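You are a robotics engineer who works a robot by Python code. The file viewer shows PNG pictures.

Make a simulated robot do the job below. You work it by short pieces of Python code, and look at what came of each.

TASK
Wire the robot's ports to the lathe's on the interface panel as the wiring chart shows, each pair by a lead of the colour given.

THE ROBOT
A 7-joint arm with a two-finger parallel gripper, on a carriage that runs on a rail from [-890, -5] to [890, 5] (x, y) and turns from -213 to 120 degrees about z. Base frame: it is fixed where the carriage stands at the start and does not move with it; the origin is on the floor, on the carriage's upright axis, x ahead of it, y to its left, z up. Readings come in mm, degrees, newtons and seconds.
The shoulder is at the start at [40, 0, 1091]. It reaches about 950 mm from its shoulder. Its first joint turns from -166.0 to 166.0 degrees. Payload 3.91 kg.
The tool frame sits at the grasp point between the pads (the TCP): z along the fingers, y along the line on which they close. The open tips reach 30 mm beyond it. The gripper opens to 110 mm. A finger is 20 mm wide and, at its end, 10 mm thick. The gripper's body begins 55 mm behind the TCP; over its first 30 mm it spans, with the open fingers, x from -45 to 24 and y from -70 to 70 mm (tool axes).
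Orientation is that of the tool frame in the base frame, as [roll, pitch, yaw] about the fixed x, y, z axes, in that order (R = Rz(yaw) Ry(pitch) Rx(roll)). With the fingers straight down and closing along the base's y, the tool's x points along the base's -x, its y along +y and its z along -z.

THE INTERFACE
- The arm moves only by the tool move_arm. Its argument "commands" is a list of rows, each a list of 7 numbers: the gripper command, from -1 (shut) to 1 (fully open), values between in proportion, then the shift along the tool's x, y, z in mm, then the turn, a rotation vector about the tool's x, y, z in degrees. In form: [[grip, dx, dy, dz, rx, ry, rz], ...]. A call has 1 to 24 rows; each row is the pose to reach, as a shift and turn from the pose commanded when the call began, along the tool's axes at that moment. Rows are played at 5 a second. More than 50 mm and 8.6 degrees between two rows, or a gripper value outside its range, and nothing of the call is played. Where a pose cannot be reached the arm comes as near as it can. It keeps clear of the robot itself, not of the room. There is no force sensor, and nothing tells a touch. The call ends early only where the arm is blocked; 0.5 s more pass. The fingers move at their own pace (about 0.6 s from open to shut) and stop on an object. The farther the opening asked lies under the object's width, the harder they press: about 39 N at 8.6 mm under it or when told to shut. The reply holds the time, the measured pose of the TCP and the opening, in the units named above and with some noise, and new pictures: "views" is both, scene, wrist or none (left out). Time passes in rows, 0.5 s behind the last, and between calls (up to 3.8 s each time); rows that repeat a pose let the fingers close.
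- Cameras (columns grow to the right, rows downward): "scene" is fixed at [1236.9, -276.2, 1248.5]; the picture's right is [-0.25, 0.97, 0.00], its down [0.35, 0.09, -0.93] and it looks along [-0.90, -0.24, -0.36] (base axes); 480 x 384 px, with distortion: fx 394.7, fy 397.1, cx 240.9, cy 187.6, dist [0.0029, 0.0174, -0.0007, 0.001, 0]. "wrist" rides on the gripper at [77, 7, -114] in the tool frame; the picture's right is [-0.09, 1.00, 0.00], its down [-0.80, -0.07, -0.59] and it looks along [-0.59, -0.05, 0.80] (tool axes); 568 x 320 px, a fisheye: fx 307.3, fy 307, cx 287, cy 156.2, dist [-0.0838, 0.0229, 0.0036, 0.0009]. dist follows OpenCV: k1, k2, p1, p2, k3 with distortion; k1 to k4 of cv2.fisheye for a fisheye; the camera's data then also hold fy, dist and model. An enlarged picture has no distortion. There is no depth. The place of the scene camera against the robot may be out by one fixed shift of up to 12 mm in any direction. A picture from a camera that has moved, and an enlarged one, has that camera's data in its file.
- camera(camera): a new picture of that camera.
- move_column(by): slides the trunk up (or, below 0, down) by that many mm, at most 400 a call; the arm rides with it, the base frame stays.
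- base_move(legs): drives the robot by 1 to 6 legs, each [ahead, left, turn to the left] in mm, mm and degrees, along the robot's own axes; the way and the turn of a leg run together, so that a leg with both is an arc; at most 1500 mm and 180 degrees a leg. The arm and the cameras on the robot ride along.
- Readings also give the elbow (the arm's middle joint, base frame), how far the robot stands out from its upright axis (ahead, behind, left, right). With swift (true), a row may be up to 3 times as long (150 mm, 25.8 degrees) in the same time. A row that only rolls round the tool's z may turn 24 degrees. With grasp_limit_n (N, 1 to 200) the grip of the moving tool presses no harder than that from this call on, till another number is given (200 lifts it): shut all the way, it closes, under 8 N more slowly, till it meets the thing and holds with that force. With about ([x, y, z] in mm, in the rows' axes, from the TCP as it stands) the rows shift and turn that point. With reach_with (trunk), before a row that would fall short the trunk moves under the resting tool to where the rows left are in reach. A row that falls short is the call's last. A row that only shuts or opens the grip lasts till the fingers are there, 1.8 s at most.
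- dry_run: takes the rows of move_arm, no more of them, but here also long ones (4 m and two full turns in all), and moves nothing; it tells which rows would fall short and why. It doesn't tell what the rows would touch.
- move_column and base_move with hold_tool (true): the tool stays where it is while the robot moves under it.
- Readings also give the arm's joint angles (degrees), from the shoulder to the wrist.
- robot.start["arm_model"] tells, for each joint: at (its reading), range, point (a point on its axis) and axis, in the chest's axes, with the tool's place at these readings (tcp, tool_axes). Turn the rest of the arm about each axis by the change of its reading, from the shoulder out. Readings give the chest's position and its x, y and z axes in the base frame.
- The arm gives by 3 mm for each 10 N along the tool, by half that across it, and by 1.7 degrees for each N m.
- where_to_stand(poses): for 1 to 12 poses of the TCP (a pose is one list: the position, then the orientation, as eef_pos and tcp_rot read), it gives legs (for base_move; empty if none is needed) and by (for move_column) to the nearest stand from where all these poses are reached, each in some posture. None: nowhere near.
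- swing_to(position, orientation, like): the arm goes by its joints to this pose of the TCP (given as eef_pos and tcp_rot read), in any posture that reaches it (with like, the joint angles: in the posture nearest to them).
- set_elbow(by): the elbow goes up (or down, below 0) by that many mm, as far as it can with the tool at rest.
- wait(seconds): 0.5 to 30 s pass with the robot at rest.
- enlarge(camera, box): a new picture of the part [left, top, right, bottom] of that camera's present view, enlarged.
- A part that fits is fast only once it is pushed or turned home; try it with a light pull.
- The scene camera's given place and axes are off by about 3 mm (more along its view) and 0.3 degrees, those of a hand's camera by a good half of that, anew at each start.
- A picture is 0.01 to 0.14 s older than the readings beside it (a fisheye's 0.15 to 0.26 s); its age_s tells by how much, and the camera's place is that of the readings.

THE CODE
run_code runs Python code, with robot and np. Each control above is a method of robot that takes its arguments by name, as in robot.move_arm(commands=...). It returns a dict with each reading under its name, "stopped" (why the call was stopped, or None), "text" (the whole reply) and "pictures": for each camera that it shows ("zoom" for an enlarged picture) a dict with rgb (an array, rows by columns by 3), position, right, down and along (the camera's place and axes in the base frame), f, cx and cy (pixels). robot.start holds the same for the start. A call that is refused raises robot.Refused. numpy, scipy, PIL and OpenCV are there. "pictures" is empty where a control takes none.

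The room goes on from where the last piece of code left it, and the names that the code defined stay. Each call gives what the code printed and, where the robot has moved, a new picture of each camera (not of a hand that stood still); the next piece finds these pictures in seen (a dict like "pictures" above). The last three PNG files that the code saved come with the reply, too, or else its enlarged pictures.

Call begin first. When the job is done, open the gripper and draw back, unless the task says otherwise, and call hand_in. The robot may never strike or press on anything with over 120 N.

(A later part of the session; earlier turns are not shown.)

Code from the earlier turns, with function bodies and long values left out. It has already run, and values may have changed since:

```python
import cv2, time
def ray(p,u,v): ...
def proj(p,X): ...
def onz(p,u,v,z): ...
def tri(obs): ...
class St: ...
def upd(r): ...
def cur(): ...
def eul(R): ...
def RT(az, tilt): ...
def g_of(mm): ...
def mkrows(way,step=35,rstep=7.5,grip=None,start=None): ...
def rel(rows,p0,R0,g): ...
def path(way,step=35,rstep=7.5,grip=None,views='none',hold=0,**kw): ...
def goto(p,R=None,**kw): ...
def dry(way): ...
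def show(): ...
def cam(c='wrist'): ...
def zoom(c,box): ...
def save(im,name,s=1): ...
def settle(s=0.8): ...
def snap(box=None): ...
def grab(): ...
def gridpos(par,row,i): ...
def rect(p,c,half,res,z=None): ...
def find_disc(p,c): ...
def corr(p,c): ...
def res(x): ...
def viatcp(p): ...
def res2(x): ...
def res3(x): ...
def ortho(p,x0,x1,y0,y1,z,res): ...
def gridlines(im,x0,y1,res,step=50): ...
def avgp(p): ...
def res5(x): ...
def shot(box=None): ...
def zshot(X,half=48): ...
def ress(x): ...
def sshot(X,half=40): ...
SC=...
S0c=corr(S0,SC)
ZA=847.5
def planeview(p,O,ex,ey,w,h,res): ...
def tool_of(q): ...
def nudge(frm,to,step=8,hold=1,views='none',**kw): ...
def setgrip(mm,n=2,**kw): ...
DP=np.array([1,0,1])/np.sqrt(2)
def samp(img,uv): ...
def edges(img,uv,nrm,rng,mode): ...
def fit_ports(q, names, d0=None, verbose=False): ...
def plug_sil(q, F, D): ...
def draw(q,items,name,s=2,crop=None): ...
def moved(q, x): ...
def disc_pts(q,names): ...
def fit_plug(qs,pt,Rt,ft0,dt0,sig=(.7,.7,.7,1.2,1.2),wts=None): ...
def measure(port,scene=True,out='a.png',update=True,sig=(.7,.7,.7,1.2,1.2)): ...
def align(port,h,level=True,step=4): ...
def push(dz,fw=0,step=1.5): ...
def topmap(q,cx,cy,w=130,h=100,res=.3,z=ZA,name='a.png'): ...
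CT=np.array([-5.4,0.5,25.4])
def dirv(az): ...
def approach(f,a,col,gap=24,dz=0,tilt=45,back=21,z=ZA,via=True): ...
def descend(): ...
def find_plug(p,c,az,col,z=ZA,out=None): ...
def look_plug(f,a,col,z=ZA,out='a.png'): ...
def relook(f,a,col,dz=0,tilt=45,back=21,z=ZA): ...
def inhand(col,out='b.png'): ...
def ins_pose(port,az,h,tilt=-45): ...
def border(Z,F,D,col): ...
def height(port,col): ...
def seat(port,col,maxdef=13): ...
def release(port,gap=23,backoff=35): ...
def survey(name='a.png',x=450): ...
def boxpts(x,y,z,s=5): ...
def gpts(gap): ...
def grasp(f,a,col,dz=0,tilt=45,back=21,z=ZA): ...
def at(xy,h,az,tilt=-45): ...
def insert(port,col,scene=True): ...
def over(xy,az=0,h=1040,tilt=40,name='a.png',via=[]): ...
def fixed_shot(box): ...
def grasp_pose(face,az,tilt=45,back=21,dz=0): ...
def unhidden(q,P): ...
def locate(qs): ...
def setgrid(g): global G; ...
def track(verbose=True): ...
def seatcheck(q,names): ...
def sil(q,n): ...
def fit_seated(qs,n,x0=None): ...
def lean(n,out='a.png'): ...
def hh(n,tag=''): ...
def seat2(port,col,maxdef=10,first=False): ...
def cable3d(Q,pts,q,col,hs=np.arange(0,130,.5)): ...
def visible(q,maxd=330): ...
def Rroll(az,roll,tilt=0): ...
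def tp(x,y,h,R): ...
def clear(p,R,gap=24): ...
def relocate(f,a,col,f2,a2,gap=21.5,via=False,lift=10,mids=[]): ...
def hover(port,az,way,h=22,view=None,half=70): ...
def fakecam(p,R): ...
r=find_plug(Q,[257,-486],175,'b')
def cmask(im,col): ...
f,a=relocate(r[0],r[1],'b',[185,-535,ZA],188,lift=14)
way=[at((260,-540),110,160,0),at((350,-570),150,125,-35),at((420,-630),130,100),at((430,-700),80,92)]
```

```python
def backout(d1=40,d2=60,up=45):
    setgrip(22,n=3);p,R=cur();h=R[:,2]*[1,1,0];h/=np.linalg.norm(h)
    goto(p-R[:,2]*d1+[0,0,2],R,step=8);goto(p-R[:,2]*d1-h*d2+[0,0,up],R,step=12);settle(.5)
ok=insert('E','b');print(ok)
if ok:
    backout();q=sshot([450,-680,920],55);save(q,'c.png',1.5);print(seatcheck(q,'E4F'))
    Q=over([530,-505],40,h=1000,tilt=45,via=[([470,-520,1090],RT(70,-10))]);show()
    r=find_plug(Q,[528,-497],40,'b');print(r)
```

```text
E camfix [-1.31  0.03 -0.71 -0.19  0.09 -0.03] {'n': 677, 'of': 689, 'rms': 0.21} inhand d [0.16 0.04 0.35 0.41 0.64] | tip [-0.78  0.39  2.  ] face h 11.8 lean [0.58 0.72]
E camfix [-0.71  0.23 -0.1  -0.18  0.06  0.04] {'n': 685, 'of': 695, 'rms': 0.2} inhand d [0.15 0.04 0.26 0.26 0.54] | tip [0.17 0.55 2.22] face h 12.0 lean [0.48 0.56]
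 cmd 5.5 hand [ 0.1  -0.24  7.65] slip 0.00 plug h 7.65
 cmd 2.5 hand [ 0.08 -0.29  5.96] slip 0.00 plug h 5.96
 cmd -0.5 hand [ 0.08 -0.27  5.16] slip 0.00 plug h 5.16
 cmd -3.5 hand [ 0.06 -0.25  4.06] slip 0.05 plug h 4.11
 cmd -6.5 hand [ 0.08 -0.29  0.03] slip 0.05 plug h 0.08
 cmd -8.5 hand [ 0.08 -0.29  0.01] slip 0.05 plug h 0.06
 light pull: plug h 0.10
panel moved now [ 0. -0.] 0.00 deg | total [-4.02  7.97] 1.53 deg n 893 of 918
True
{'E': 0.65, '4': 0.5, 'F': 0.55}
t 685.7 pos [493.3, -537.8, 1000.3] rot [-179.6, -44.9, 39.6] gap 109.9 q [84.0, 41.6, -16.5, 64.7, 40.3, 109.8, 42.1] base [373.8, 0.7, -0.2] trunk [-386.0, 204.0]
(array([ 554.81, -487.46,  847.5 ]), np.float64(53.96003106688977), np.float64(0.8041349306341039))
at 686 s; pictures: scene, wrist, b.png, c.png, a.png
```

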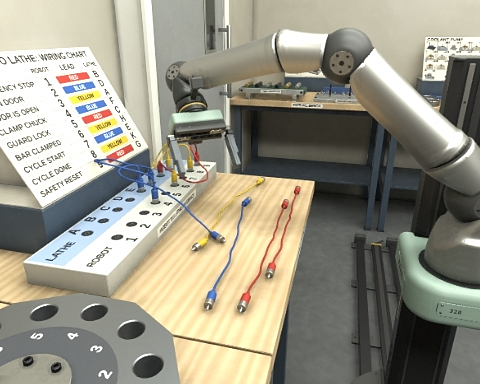

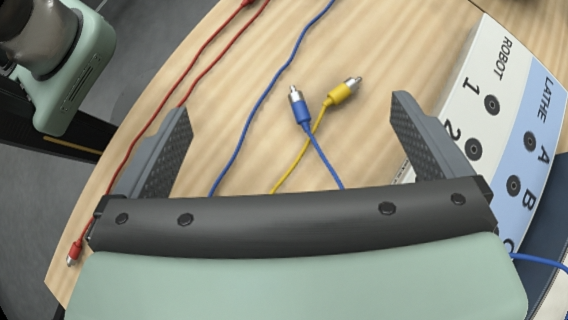

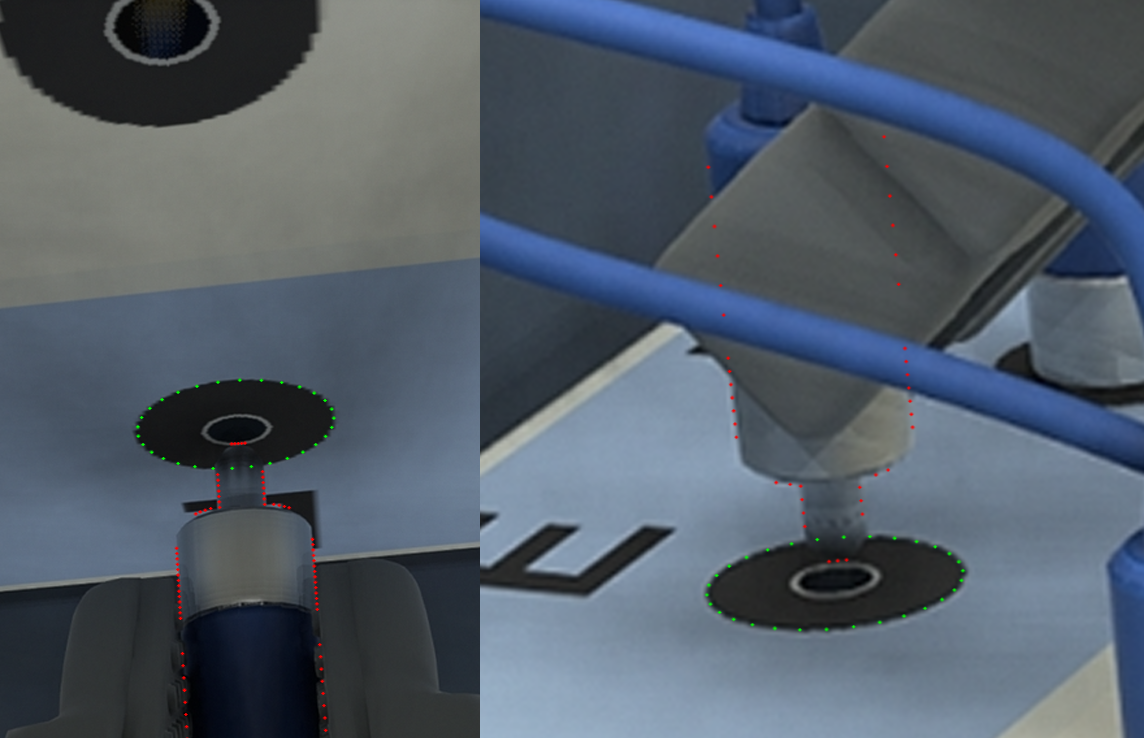

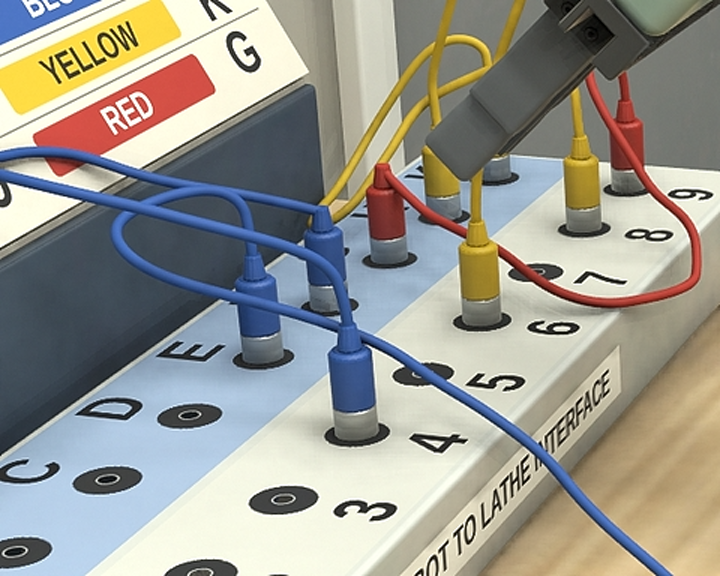

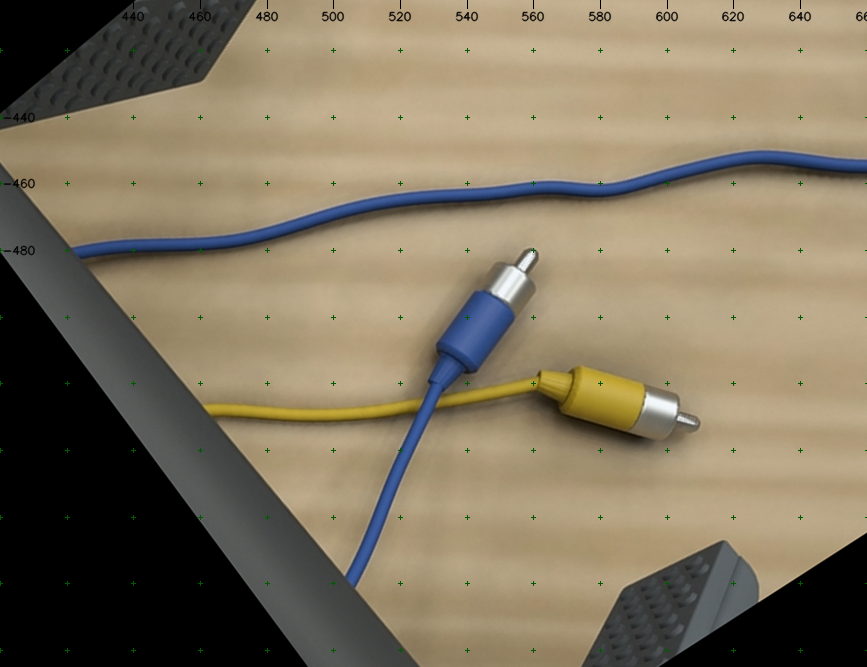

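```python
p,R=grasp_pose(r[0],r[1]);t=dry([(p+[0,0,35],R),(p,R)]);print(t,clear(p,R));assert t.startswith('every')
f,a=approach(r[0],r[1],'b',gap=22,via=False);grasp(f,a,'b');show()
way=[at((490,-540),50,70,10),at((410,-570),60,90,-30),at((335,-610),55,95)]
print(dry(way+[ins_pose('7',95,25),ins_pose('7',95,-9)]),clear(*ins_pose('7',95,0)))
path(way,step=10,rstep=4);settle(.5);save(sshot([390,-660,920],55),'c.png',1.5)
```

```text
every row is in reach {'panel': 15.5, 'stand': 153.5, 'plugs': {}}
plug [ 553.61 -487.55  847.5 ] az 55.3 w 0.68 err [-0.45  0.48  8.43]
at grasp err [ 0.14  0.56 -0.29]
plug [ 553.95 -486.6   847.5 ] az 53.8 w 0.67 err [ 0.51 -0.91 -0.29]
plug [ 553.61 -487.48  847.5 ] az 57.5 w 0.68 err [-1.44  0.15  0.04]
inhand s 0.5 fit [-0.31  0.31 -0.47 -0.34  0.42] gap 13.5
t 695.4 pos [533.1, -516.5, 914.8] rot [179.9, -45.2, 54.1] gap 13.5 q [79.1, 45.9, -13.9, 70.6, 34.0, 103.9, 29.8] base [373.8, 0.7, -0.2] trunk [-386.0, 204.0]
every row is in reach {'panel': 6.8, 'stand': 132.4, 'plugs': {'8': 23.1}}
at 703 s; pictures: scene, wrist, a.png, b.png, c.png
```

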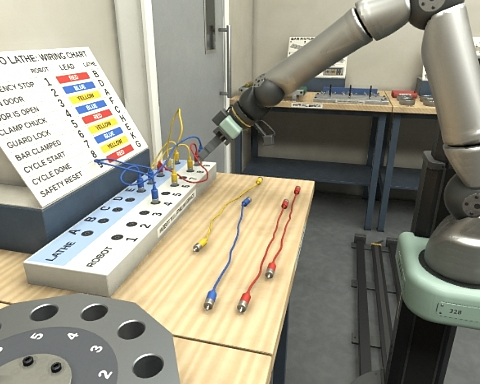

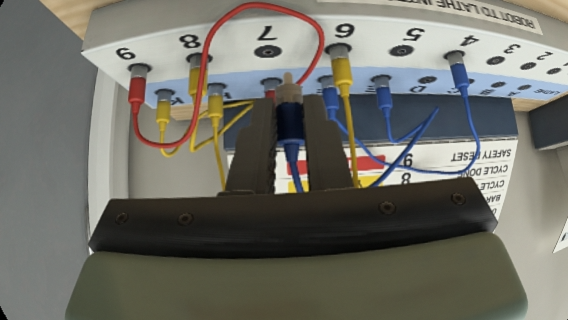

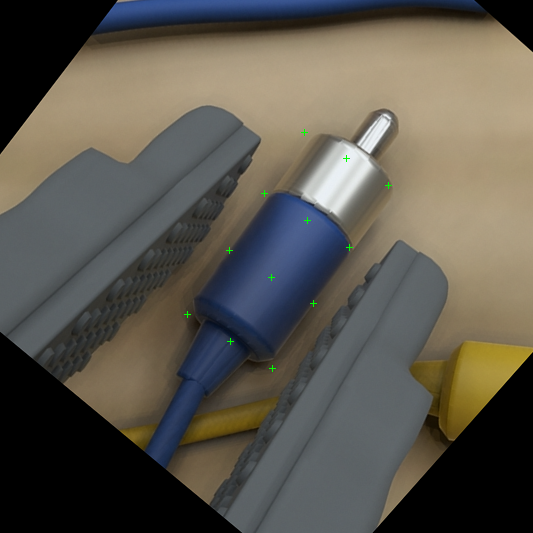

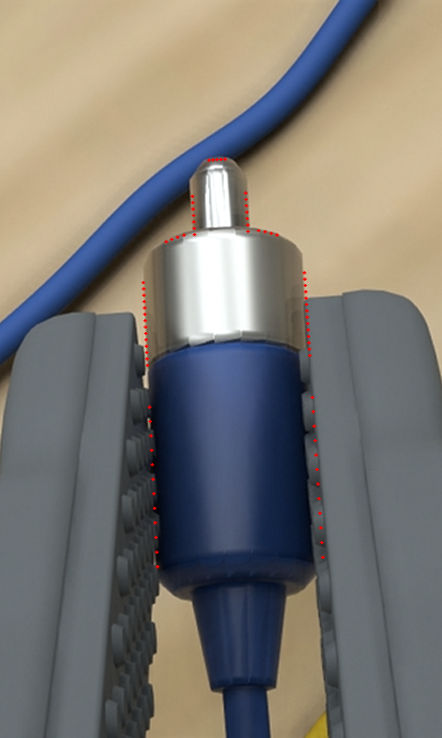

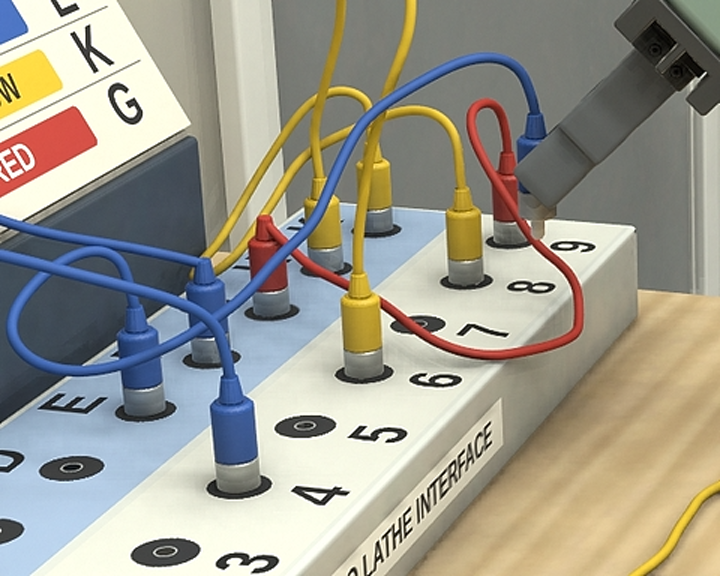

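```python
hover('7',95,[at((328,-640),32,95)],view=[390,-680,930],half=60)
```

```text
every row is in reach {'panel': 6.8, 'stand': 132.4, 'plugs': {'8': 23.1}}
t 705.2 pos [321.7, -645.2, 940.8] rot [179.9, 44.9, 94.8] gap 13.5 q [103.9, 25.9, 2.6, 100.0, 46.3, 14.9, -57.8] base [373.8, 0.7, -0.2] trunk [-386.0, 204.0]
panel moved now [-0.    0.01] -0.00 deg | total [-4.02  7.98] 1.53 deg n 943 of 944
7 camfix [-0.28  1.03 -0.2  -0.13  0.08 -0.05] {'n': 679, 'of': 683, 'rms': 0.2} inhand d [-0.42 -0.06  0.39 -0.12  0.34] | tip [-0.78  0.57 11.18] face h 21.0 lean [ 0.8  -0.48]
at 705 s; pictures: scene, wrist, a.png, c.png
```

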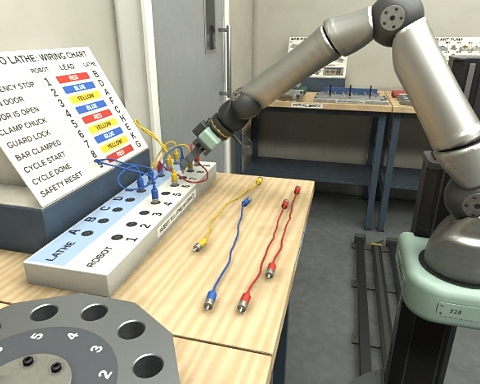

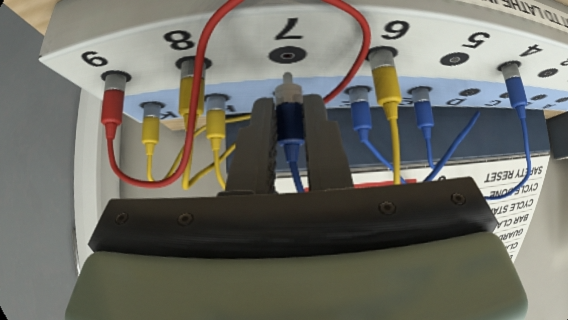

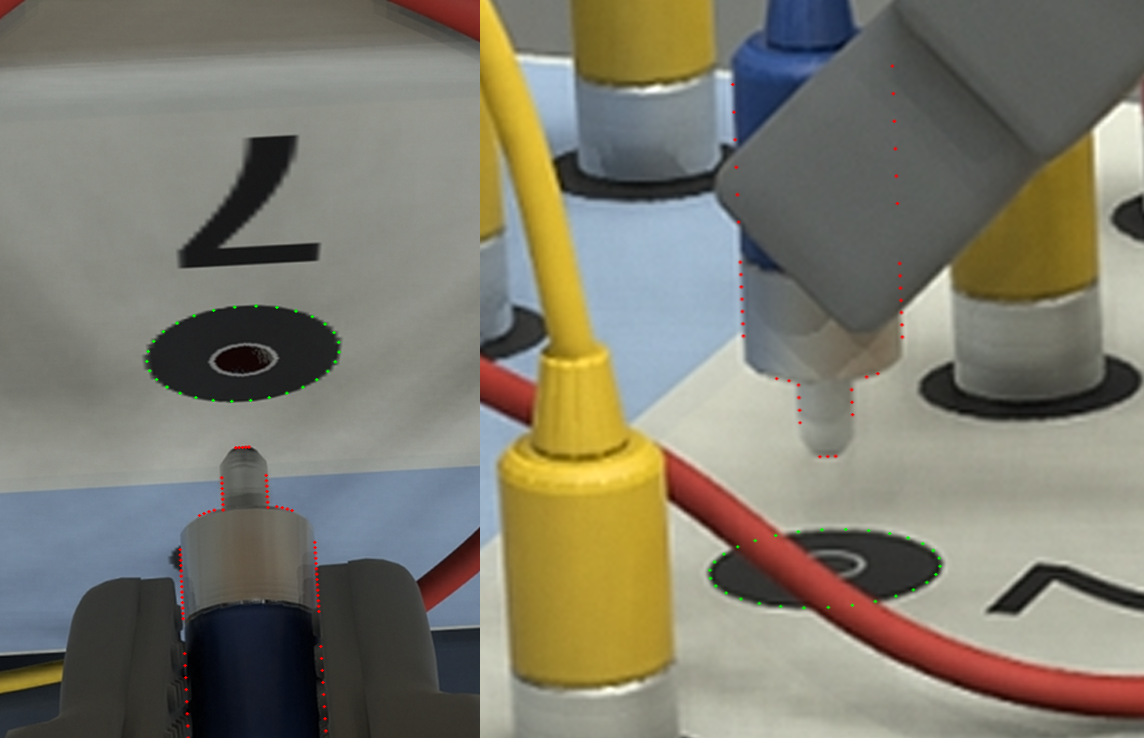

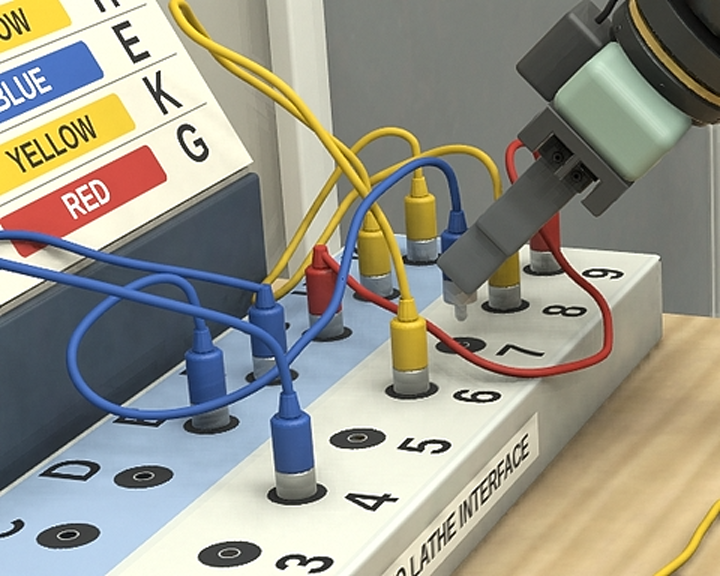

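```python
ok=insert('7','b');print(ok)
if ok:
    backout();q=sshot([400,-690,920],50);save(q,'c.png',1.5);print(seatcheck(q,'7E4F6G'))
    goto([450,-560,1110],RT(90,-20),grip=g_of(110));goto([490,-615,1120],RT(90,-2));settle(.6)
    Q=shot([185,0,395,190]);save(Q,'a.png',1.5)
```

```text
7 camfix [-0.04  0.5  -0.47 -0.15  0.06  0.01] {'n': 623, 'of': 643, 'rms': 0.21} inhand d [-0.03 -0.03  0.05  0.11 -0.4 ] | tip [-0.31 -0.05  3.19] face h 13.0 lean [-0.67 -0.15]
 cmd 5.5 hand [0.07 0.13 7.33] slip 0.05 plug h 7.38
 cmd 2.5 hand [0.07 0.07 5.85] slip 0.05 plug h 5.90
 cmd -0.5 hand [0.1  0.07 5.06] slip 0.05 plug h 5.11
 cmd -3.5 hand [0.08 0.03 1.2 ] slip 0.05 plug h 1.25
 cmd -6.5 hand [0.1  0.03 0.15] slip 0.05 plug h 0.20
 cmd -8.5 hand [ 0.1  -0.01  0.13] slip 0.05 plug h 0.18
 light pull: plug h 0.19
panel moved now [-0.   -0.01] 0.00 deg | total [-4.02  7.97] 1.53 deg n 892 of 894
True
{'7': 0.5, 'E': 0.55, '4': 0.45, 'F': 0.45, '6': 0.3, 'G': 1.05}
at 728 s; pictures: scene, wrist, b.png, c.png, a.png
```

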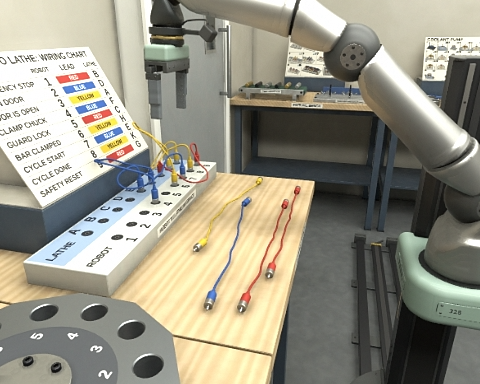

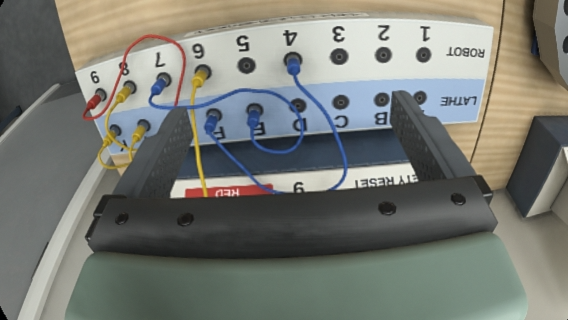

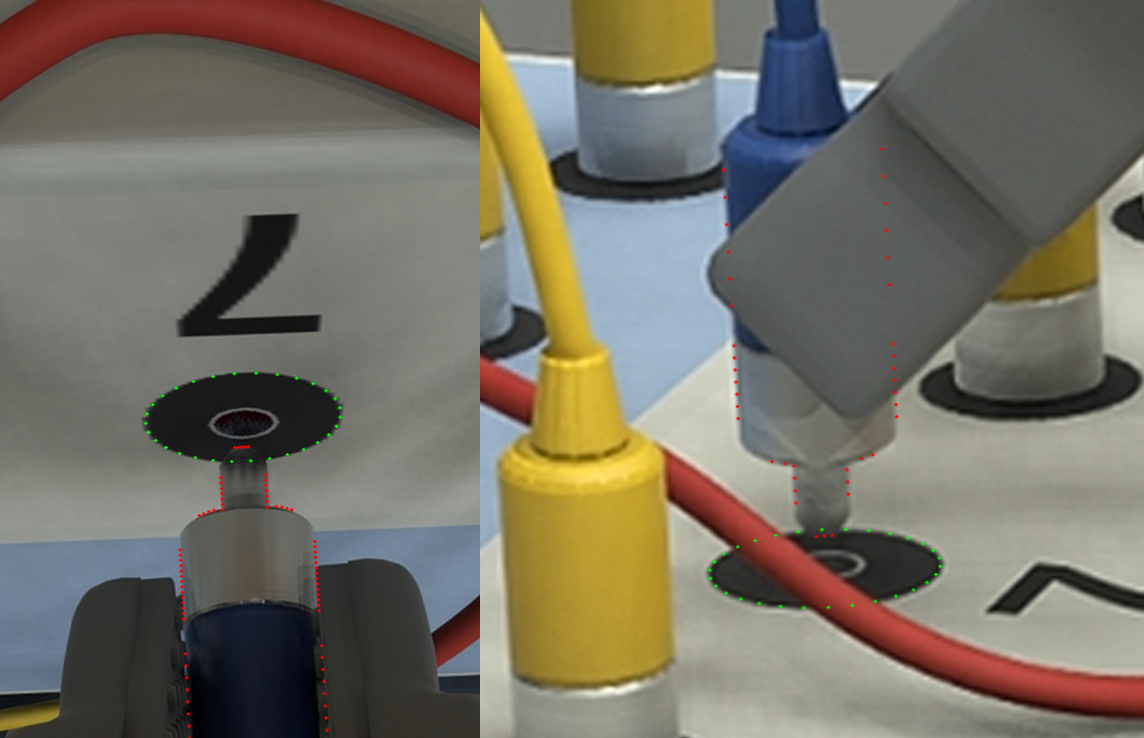

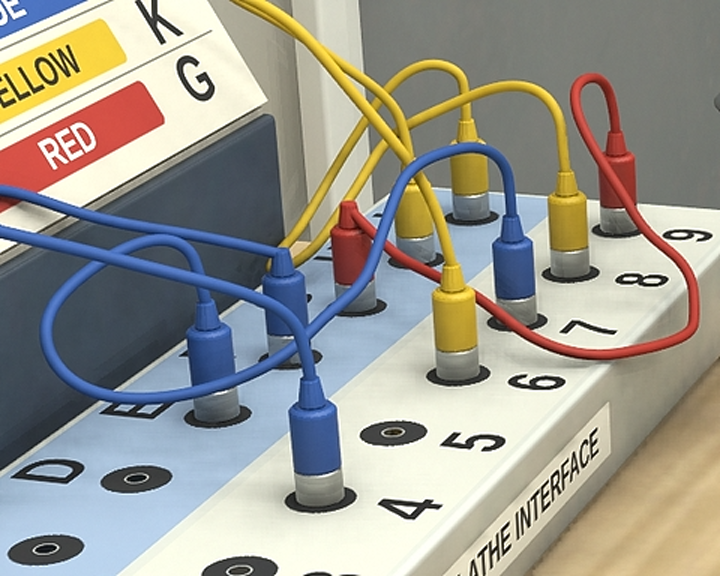

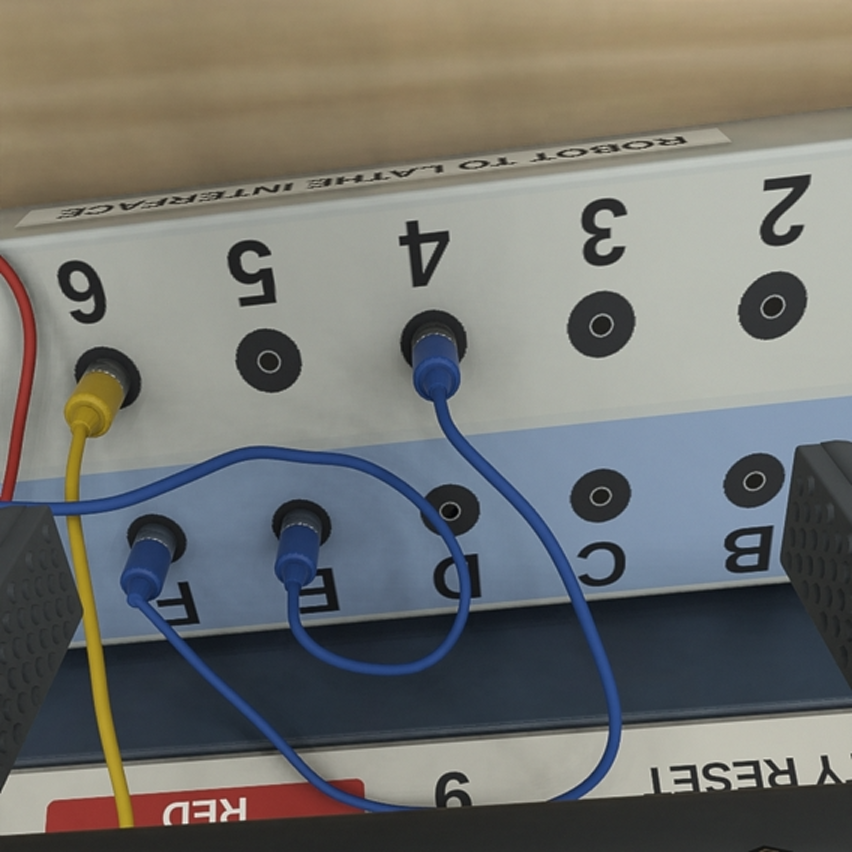

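```python
Q=over([350,-490],175,h=1000,tilt=45,via=[([450,-500,1100],RT(120,0))],name='c.png');show()
r=find_plug(Q,[353,-486],170,'b');print(r)
f,a=approach(r[0],r[1],'b',gap=24,via=False);grasp(f,a,'b');show()
upd(robot.base_move(legs=[[170,0,0]],hold_tool=True))
hover('2',120,[at((400,-500),70,165,10),at((500,-560),140,140,-30),at((595,-640),90,120)],half=90)
```

```text
t 732.5 pos [399.8, -494.3, 999.4] rot [179.9, -44.9, 175.3] gap 109.8 q [74.3, 23.7, -2.0, 93.2, -41.4, 83.1, -58.6] base [373.8, 0.7, -0.2] trunk [-386.0, 204.0]
(array([ 334.25, -482.65,  847.5 ]), np.float64(168.9237935100212), np.float64(0.8196276821377627))
plug [ 334.01 -482.86  847.5 ] az 169.8 w 0.75 err [-0.13 -0.38  7.95]
at grasp err [ 0.85 -0.01 -0.91]
plug [ 335.03 -482.77  847.5 ] az 169.9 w 0.77 err [-0.18 -0.16 -0.91]
inhand s 0.1 fit [-0.28  0.13 -0.12  0.33  0.35] gap 13.5
t 740.2 pos [369.3, -489.7, 914.2] rot [-180.0, -44.9, 170.1] gap 13.5 q [76.4, 29.7, -4.0, 98.8, -41.5, 74.7, -50.4] base [373.8, 0.7, -0.2] trunk [-386.0, 204.0]
every row is in reach {'panel': 6.8, 'stand': 128.6, 'plugs': {}}
t 753.5 pos [592.7, -642.8, 942.2] rot [-179.6, 45.0, 120.2] gap 13.5 q [107.8, 27.7, 14.3, 97.9, 48.6, 25.2, -76.7] base [543.8, 2.5, -0.1] trunk [-386.0, 204.0]
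panel moved now [0. 0.] -0.00 deg | total [-4.02  7.97] 1.53 deg n 612 of 620
2 camfix [ 0.07 -0.84 -0.4  -0.2   0.01 -0.02] {'n': 665, 'of': 681, 'rms': 0.22} inhand d [ 0.63 -0.06 -0.26  0.02 -0.03] | tip [-0.88  1.11 12.36] face h 22.2 lean [-0.12  0.15]
at 753 s; pictures: scene, wrist, b.png, a.png, c.png
```

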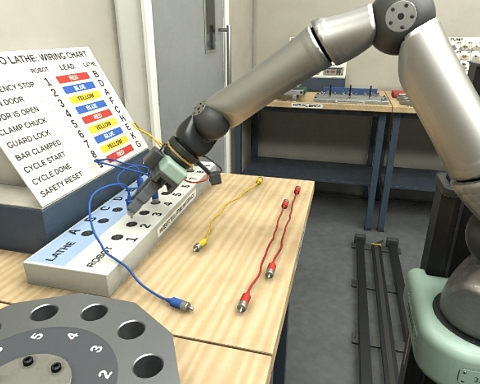

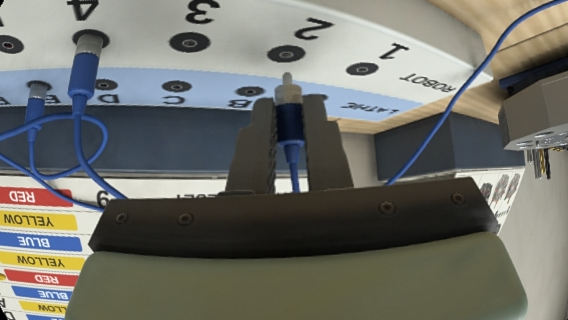

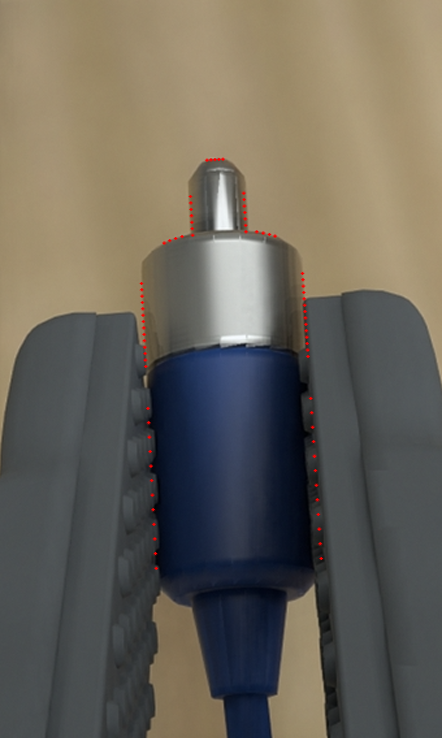

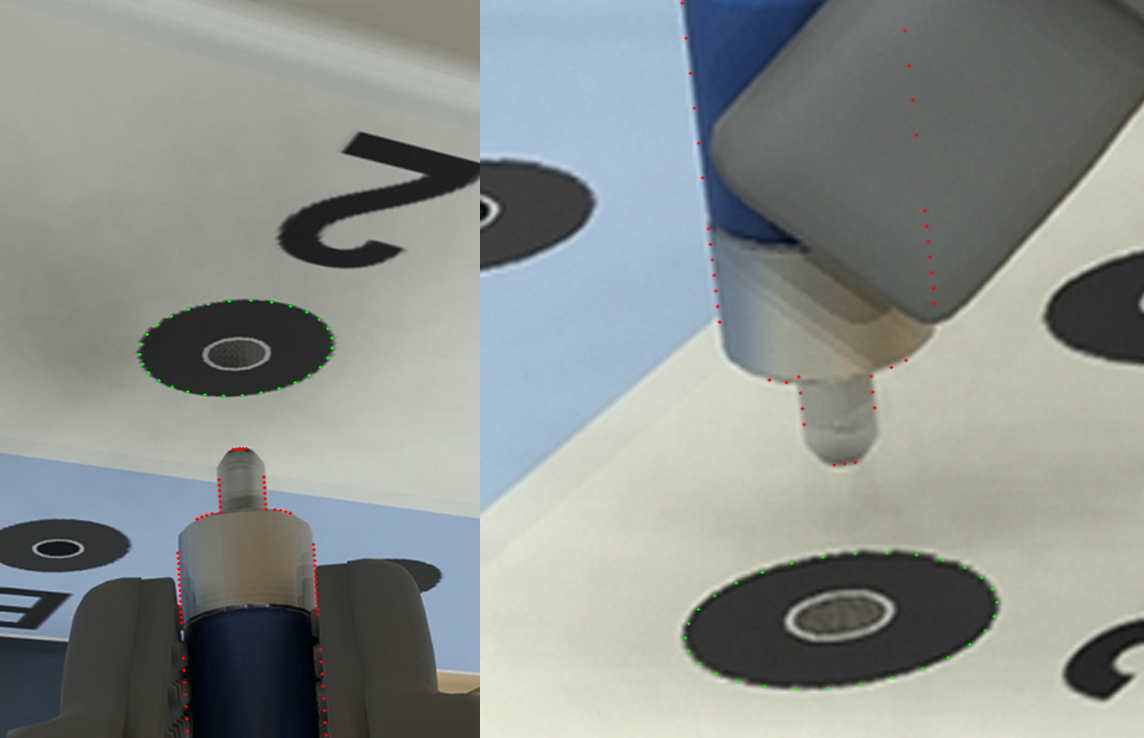

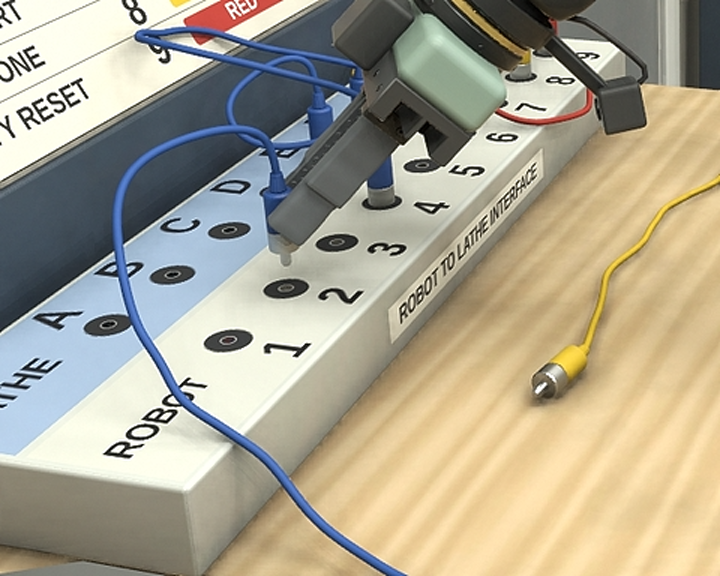

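```python
ok=insert('2','b');print(ok)
if ok:
    backout();q=sshot([600,-680,910],60);save(q,'c.png',1.5);print(seatcheck(q,'2'))
    c=onz(S0c,180,304,ZA);print(c)
    Q=over(c[:2],50,h=980,tilt=45,via=[([640,-520,1080],RT(80,-10))]);show()
    r=find_plug(Q,c[:2]-[3,5],60,'b');print(r)
```

```text
2 camfix [-0.3  -0.61  0.19 -0.14 -0.06 -0.01] {'n': 549, 'of': 558, 'rms': 0.2} inhand d [-0.01 -0.02 -0.03 -0.02 -0.19] | tip [0.35 0.02 2.43] face h 12.2 lean [-0.27  0.07]
 cmd 5.5 hand [ 0.09 -0.06  7.1 ] slip 0.00 plug h 7.10
 cmd 2.5 hand [ 0.08 -0.06  5.7 ] slip 0.00 plug h 5.70
 cmd -0.5 hand [ 0.06 -0.04  4.69] slip 0.00 plug h 4.69
 cmd -3.5 hand [ 0.07 -0.07  1.08] slip 0.05 plug h 1.13
 cmd -6.5 hand [ 0.08 -0.1   0.11] slip 0.05 plug h 0.16
 cmd -8.5 hand [ 0.08 -0.1   0.11] slip 0.05 plug h 0.16
 light pull: plug h 0.17
panel moved now [-0.01 -0.01] 0.01 deg | total [-4.03  7.96] 1.53 deg n 501 of 516
True
{'2': 0.55}
[ 769.1  -490.04  847.5 ]
t 778.2 pos [737.8, -528.6, 980.3] rot [-179.9, -45.2, 50.4] gap 109.9 q [86.8, 43.8, 4.2, 62.6, 29.4, 105.8, 46.4] base [543.8, 2.5, -0.1] trunk [-386.0, 204.0]
(array([ 801.89, -447.25,  847.5 ]), np.float64(75.96731727564702), np.float64(0.6290282623282754))
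at 778 s; pictures: scene, wrist, b.png, c.png, a.png
```

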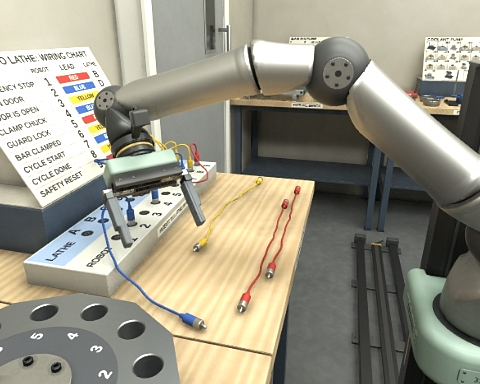

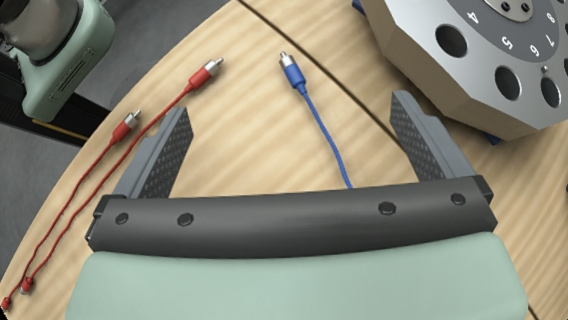

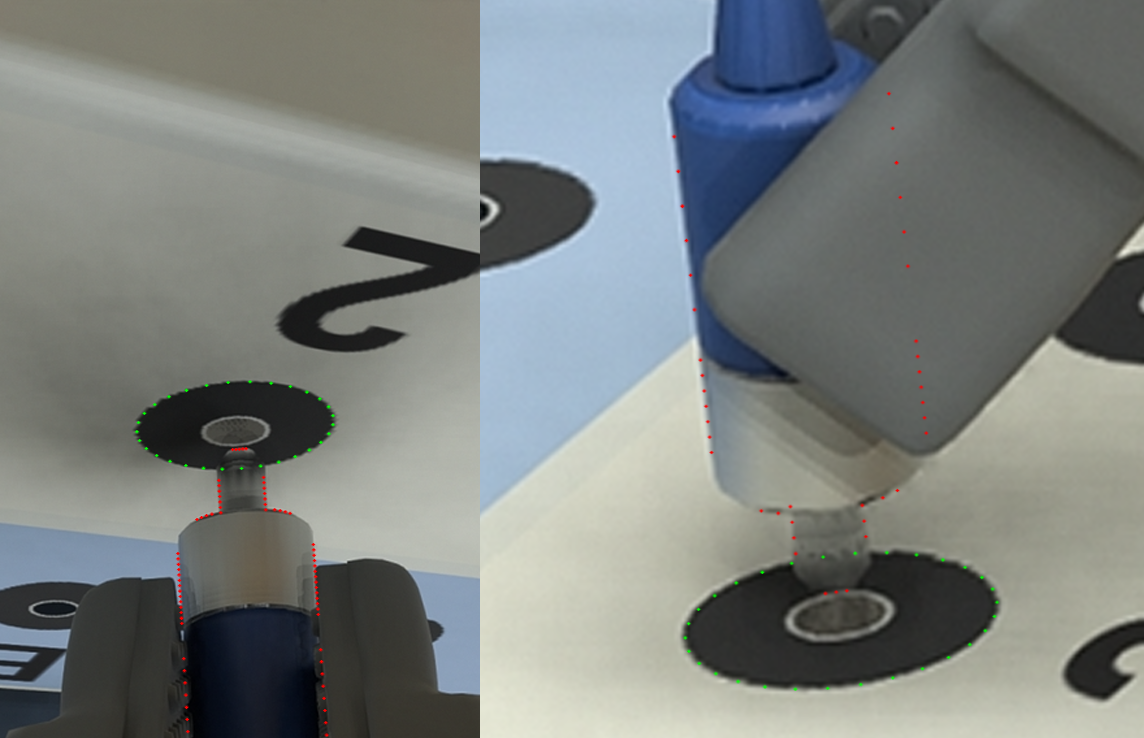

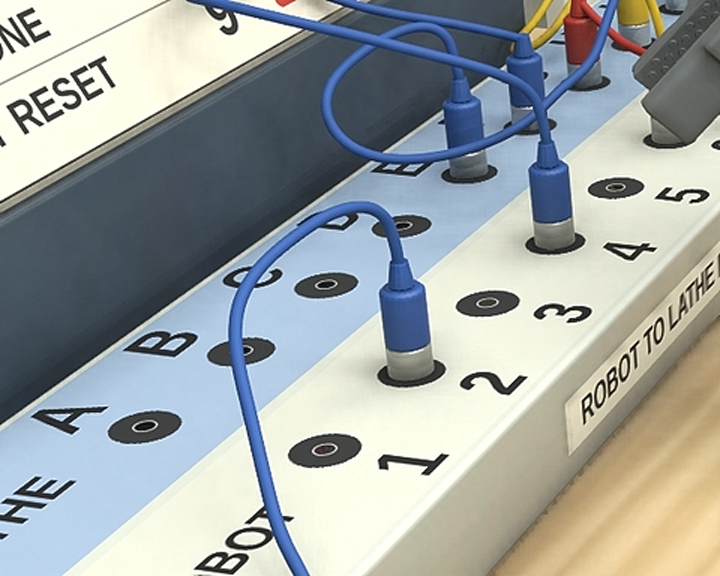

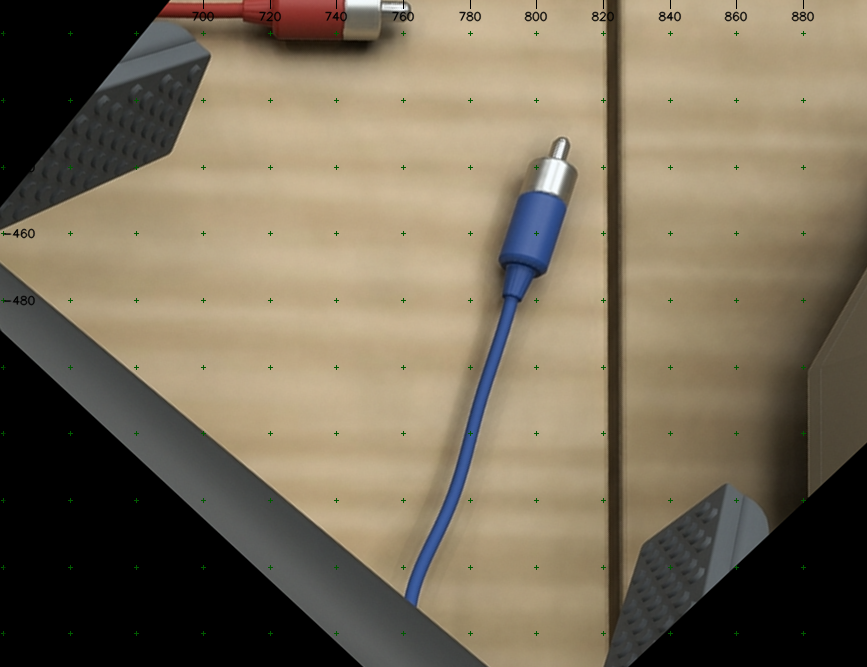

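```python
r=find_plug(Q,[799,-460],76,'b');print(r)
W=shot();Sx=corr(cam('scene'),SC)
ims=[]
for z in(930,960,990):
    a_=ortho(W,800,1100,-700,-400,z,1.);b_=ortho(Sx,800,1100,-700,-400,z,1.)
    ims.append(np.vstack([gridlines(a_,800,-400,1.),gridlines(b_,800,-400,1.)]))
save(np.hstack(ims),'a.png',1.3)
p,R=grasp_pose(r[0],r[1]);Wp=p+gpts(23)@R.T;print(Wp[:,0].max(),Wp[Wp[:,0].argmax()]);print(dry([(p+[0,0,35],R),(p,R)]),clear(p,R))
```

```text
(array([ 805.36, -440.36,  847.5 ]), np.float64(71.74972904667831), np.float64(0.7755737982003131))
840.1993669855505 [ 840.2  -511.93  925.54]
every row is in reach {'panel': 38.8, 'stand': 184.9, 'plugs': {}}
at 778 s; pictures: scene, wrist, a.png
```

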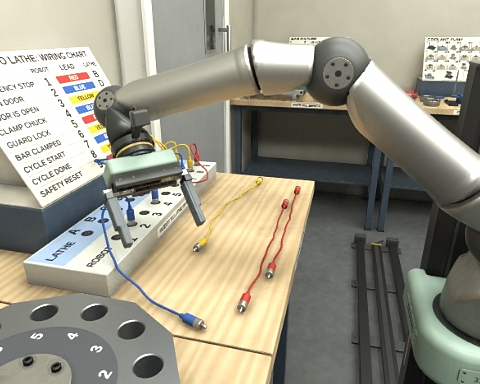

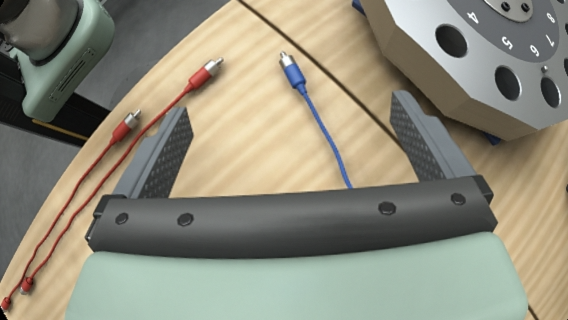

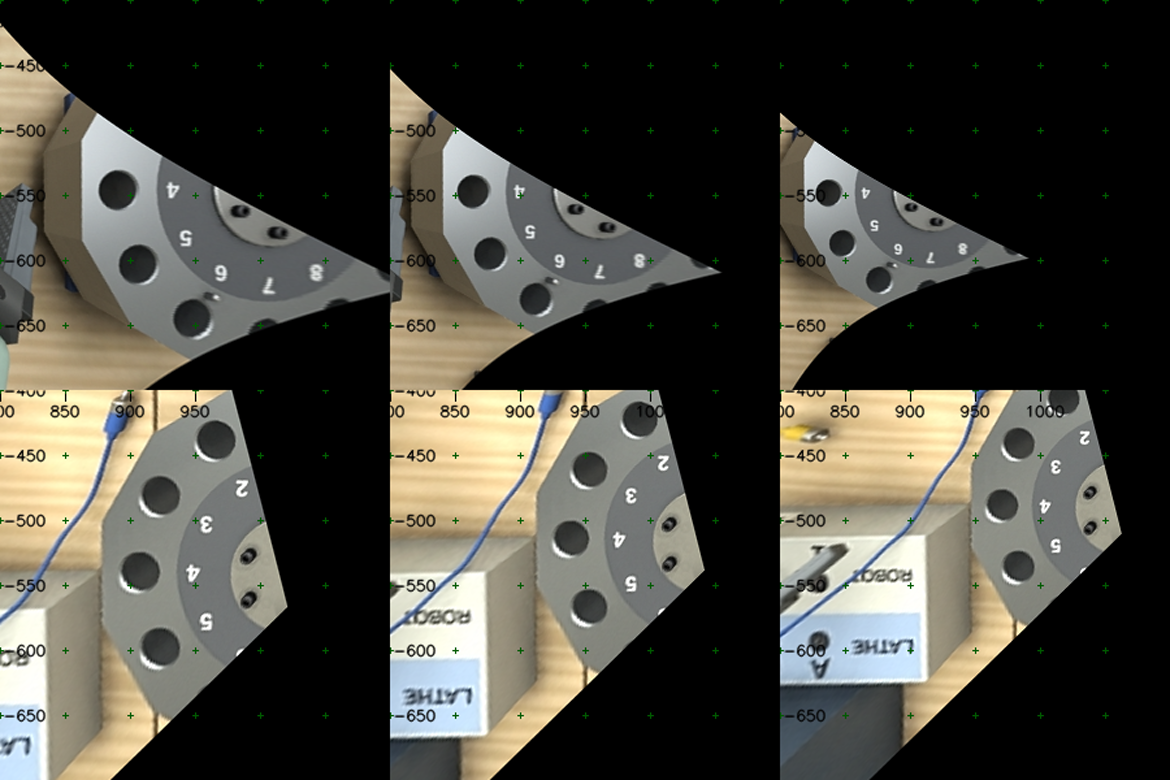

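```python
f,a=approach(r[0],r[1],'b',gap=24,via=True);grasp(f,a,'b');show()
way=[at((760,-520),90,65,15),at((690,-610),150,50,-25),at((610,-720),170,45),at((555,-752),140,48),at((548,-735),30,50)]
t=dry(way+[ins_pose('D',50,22),ins_pose('D',50,-9)]);print(t,[clear(*w) for w in way[2:]],clear(*ins_pose('D',50,0)));assert t.startswith('every')
path(way[:4],step=12,rstep=4);settle(.5);save(sshot([560,-720,960],80),'b.png',1.5)
path(way[4:],step=8,rstep=4);settle(.5);save(sshot([560,-720,930],70),'c.png',1.5);show()
```

```text
plug [ 806.32 -439.92  847.5 ] az 72.5 w 0.68 err [-0.79  0.64  6.41]
at grasp err [-1.44 -2.32 -0.26]
plug [ 806.36 -442.3   847.5 ] az 67.3 w 0.66 err [ 1.52 -1.09 -0.26]
plug [ 804.47 -441.22  847.5 ] az 75.5 w 0.68 err [-1.73  1.09 -0.72]
inhand s -0.1 fit [-0.57  0.44 -0.09  0.25  1.38] gap 13.1
t 787.7 pos [791.7, -474.0, 913.4] rot [179.5, -45.0, 67.7] gap 13.1 q [80.4, 44.2, 7.4, 72.7, 21.9, 99.6, 35.5] base [543.8, 2.5, -0.1] trunk [-386.0, 204.0]
every row is in reach [{'panel': 176.6, 'stand': 128.7, 'plugs': {}}, {'panel': 146.6, 'stand': 86.3, 'plugs': {}}, {'panel': 36.6, 'stand': 54.8, 'plugs': {}}] {'panel': 6.6, 'stand': 61.3, 'plugs': {'4': 7.9}}
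t 800.6 pos [561.8, -716.9, 948.9] rot [179.9, 45.0, 50.2] gap 13.1 q [70.8, 40.7, -20.7, 75.7, -30.7, 36.4, 67.1] base [543.8, 2.5, -0.1] trunk [-386.0, 204.0]
at 801 s; pictures: scene, wrist, a.png, b.png, c.png
```

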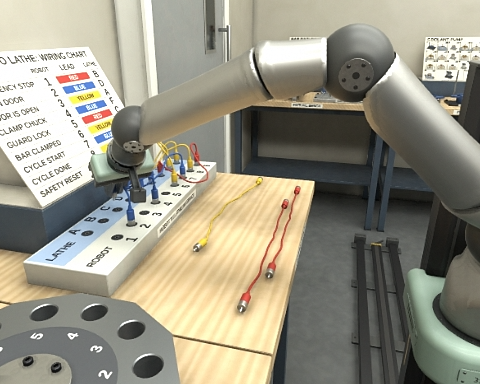

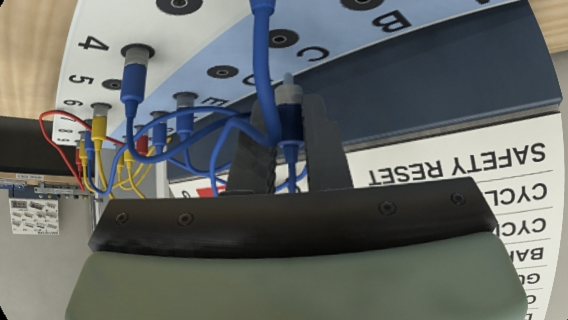

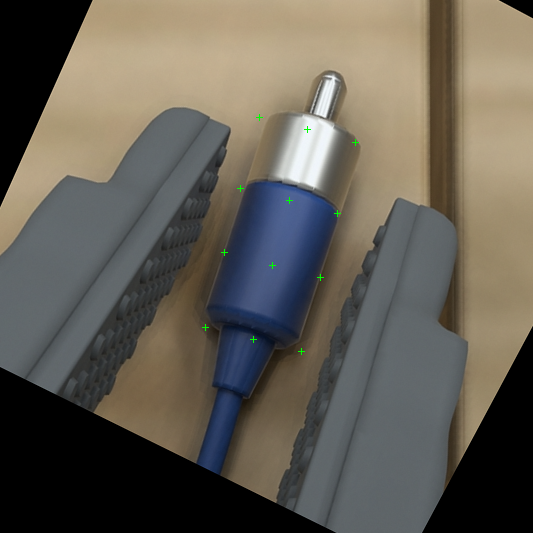

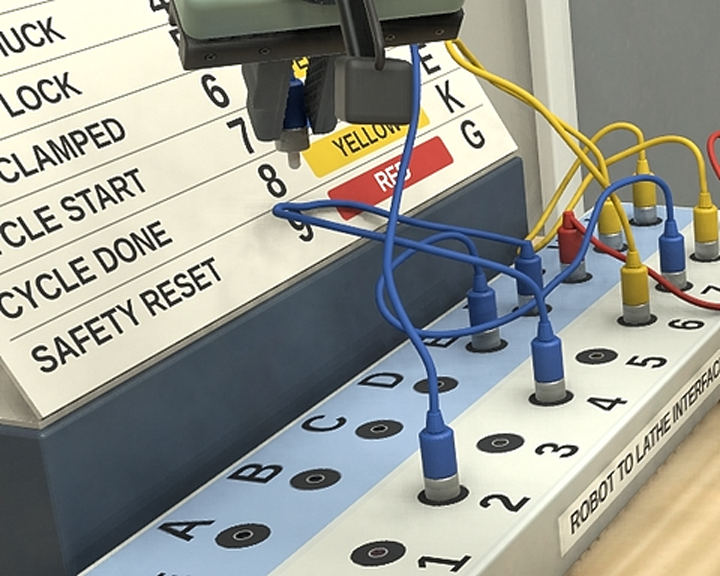

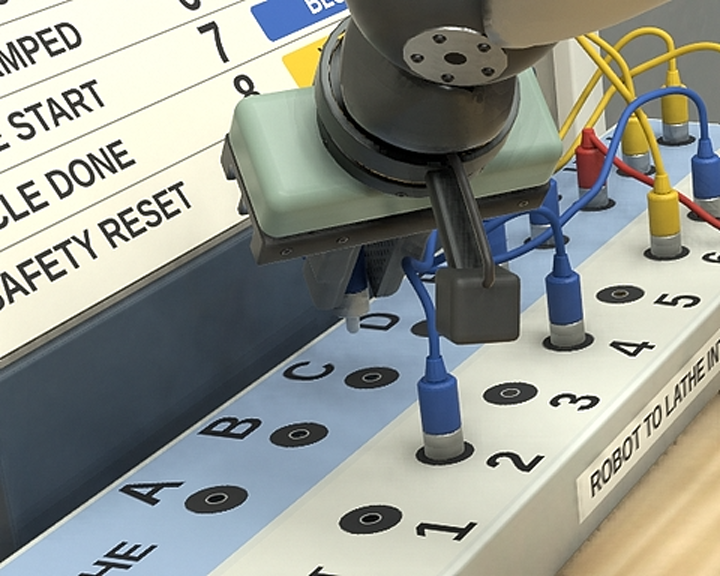

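```python
path([at((522,-731),22,48)],step=5);settle(.5);save(shot([130,0,400,200]),'a.png',1.3)
path([ins_pose('D',46,20)],step=5);settle(.6);save(shot([130,0,400,200]),'b.png',1.3)
save(sshot([510,-720,920],45),'c.png',1.5)
```

```text
at 805 s; pictures: scene, wrist, a.png, b.png, c.png
```

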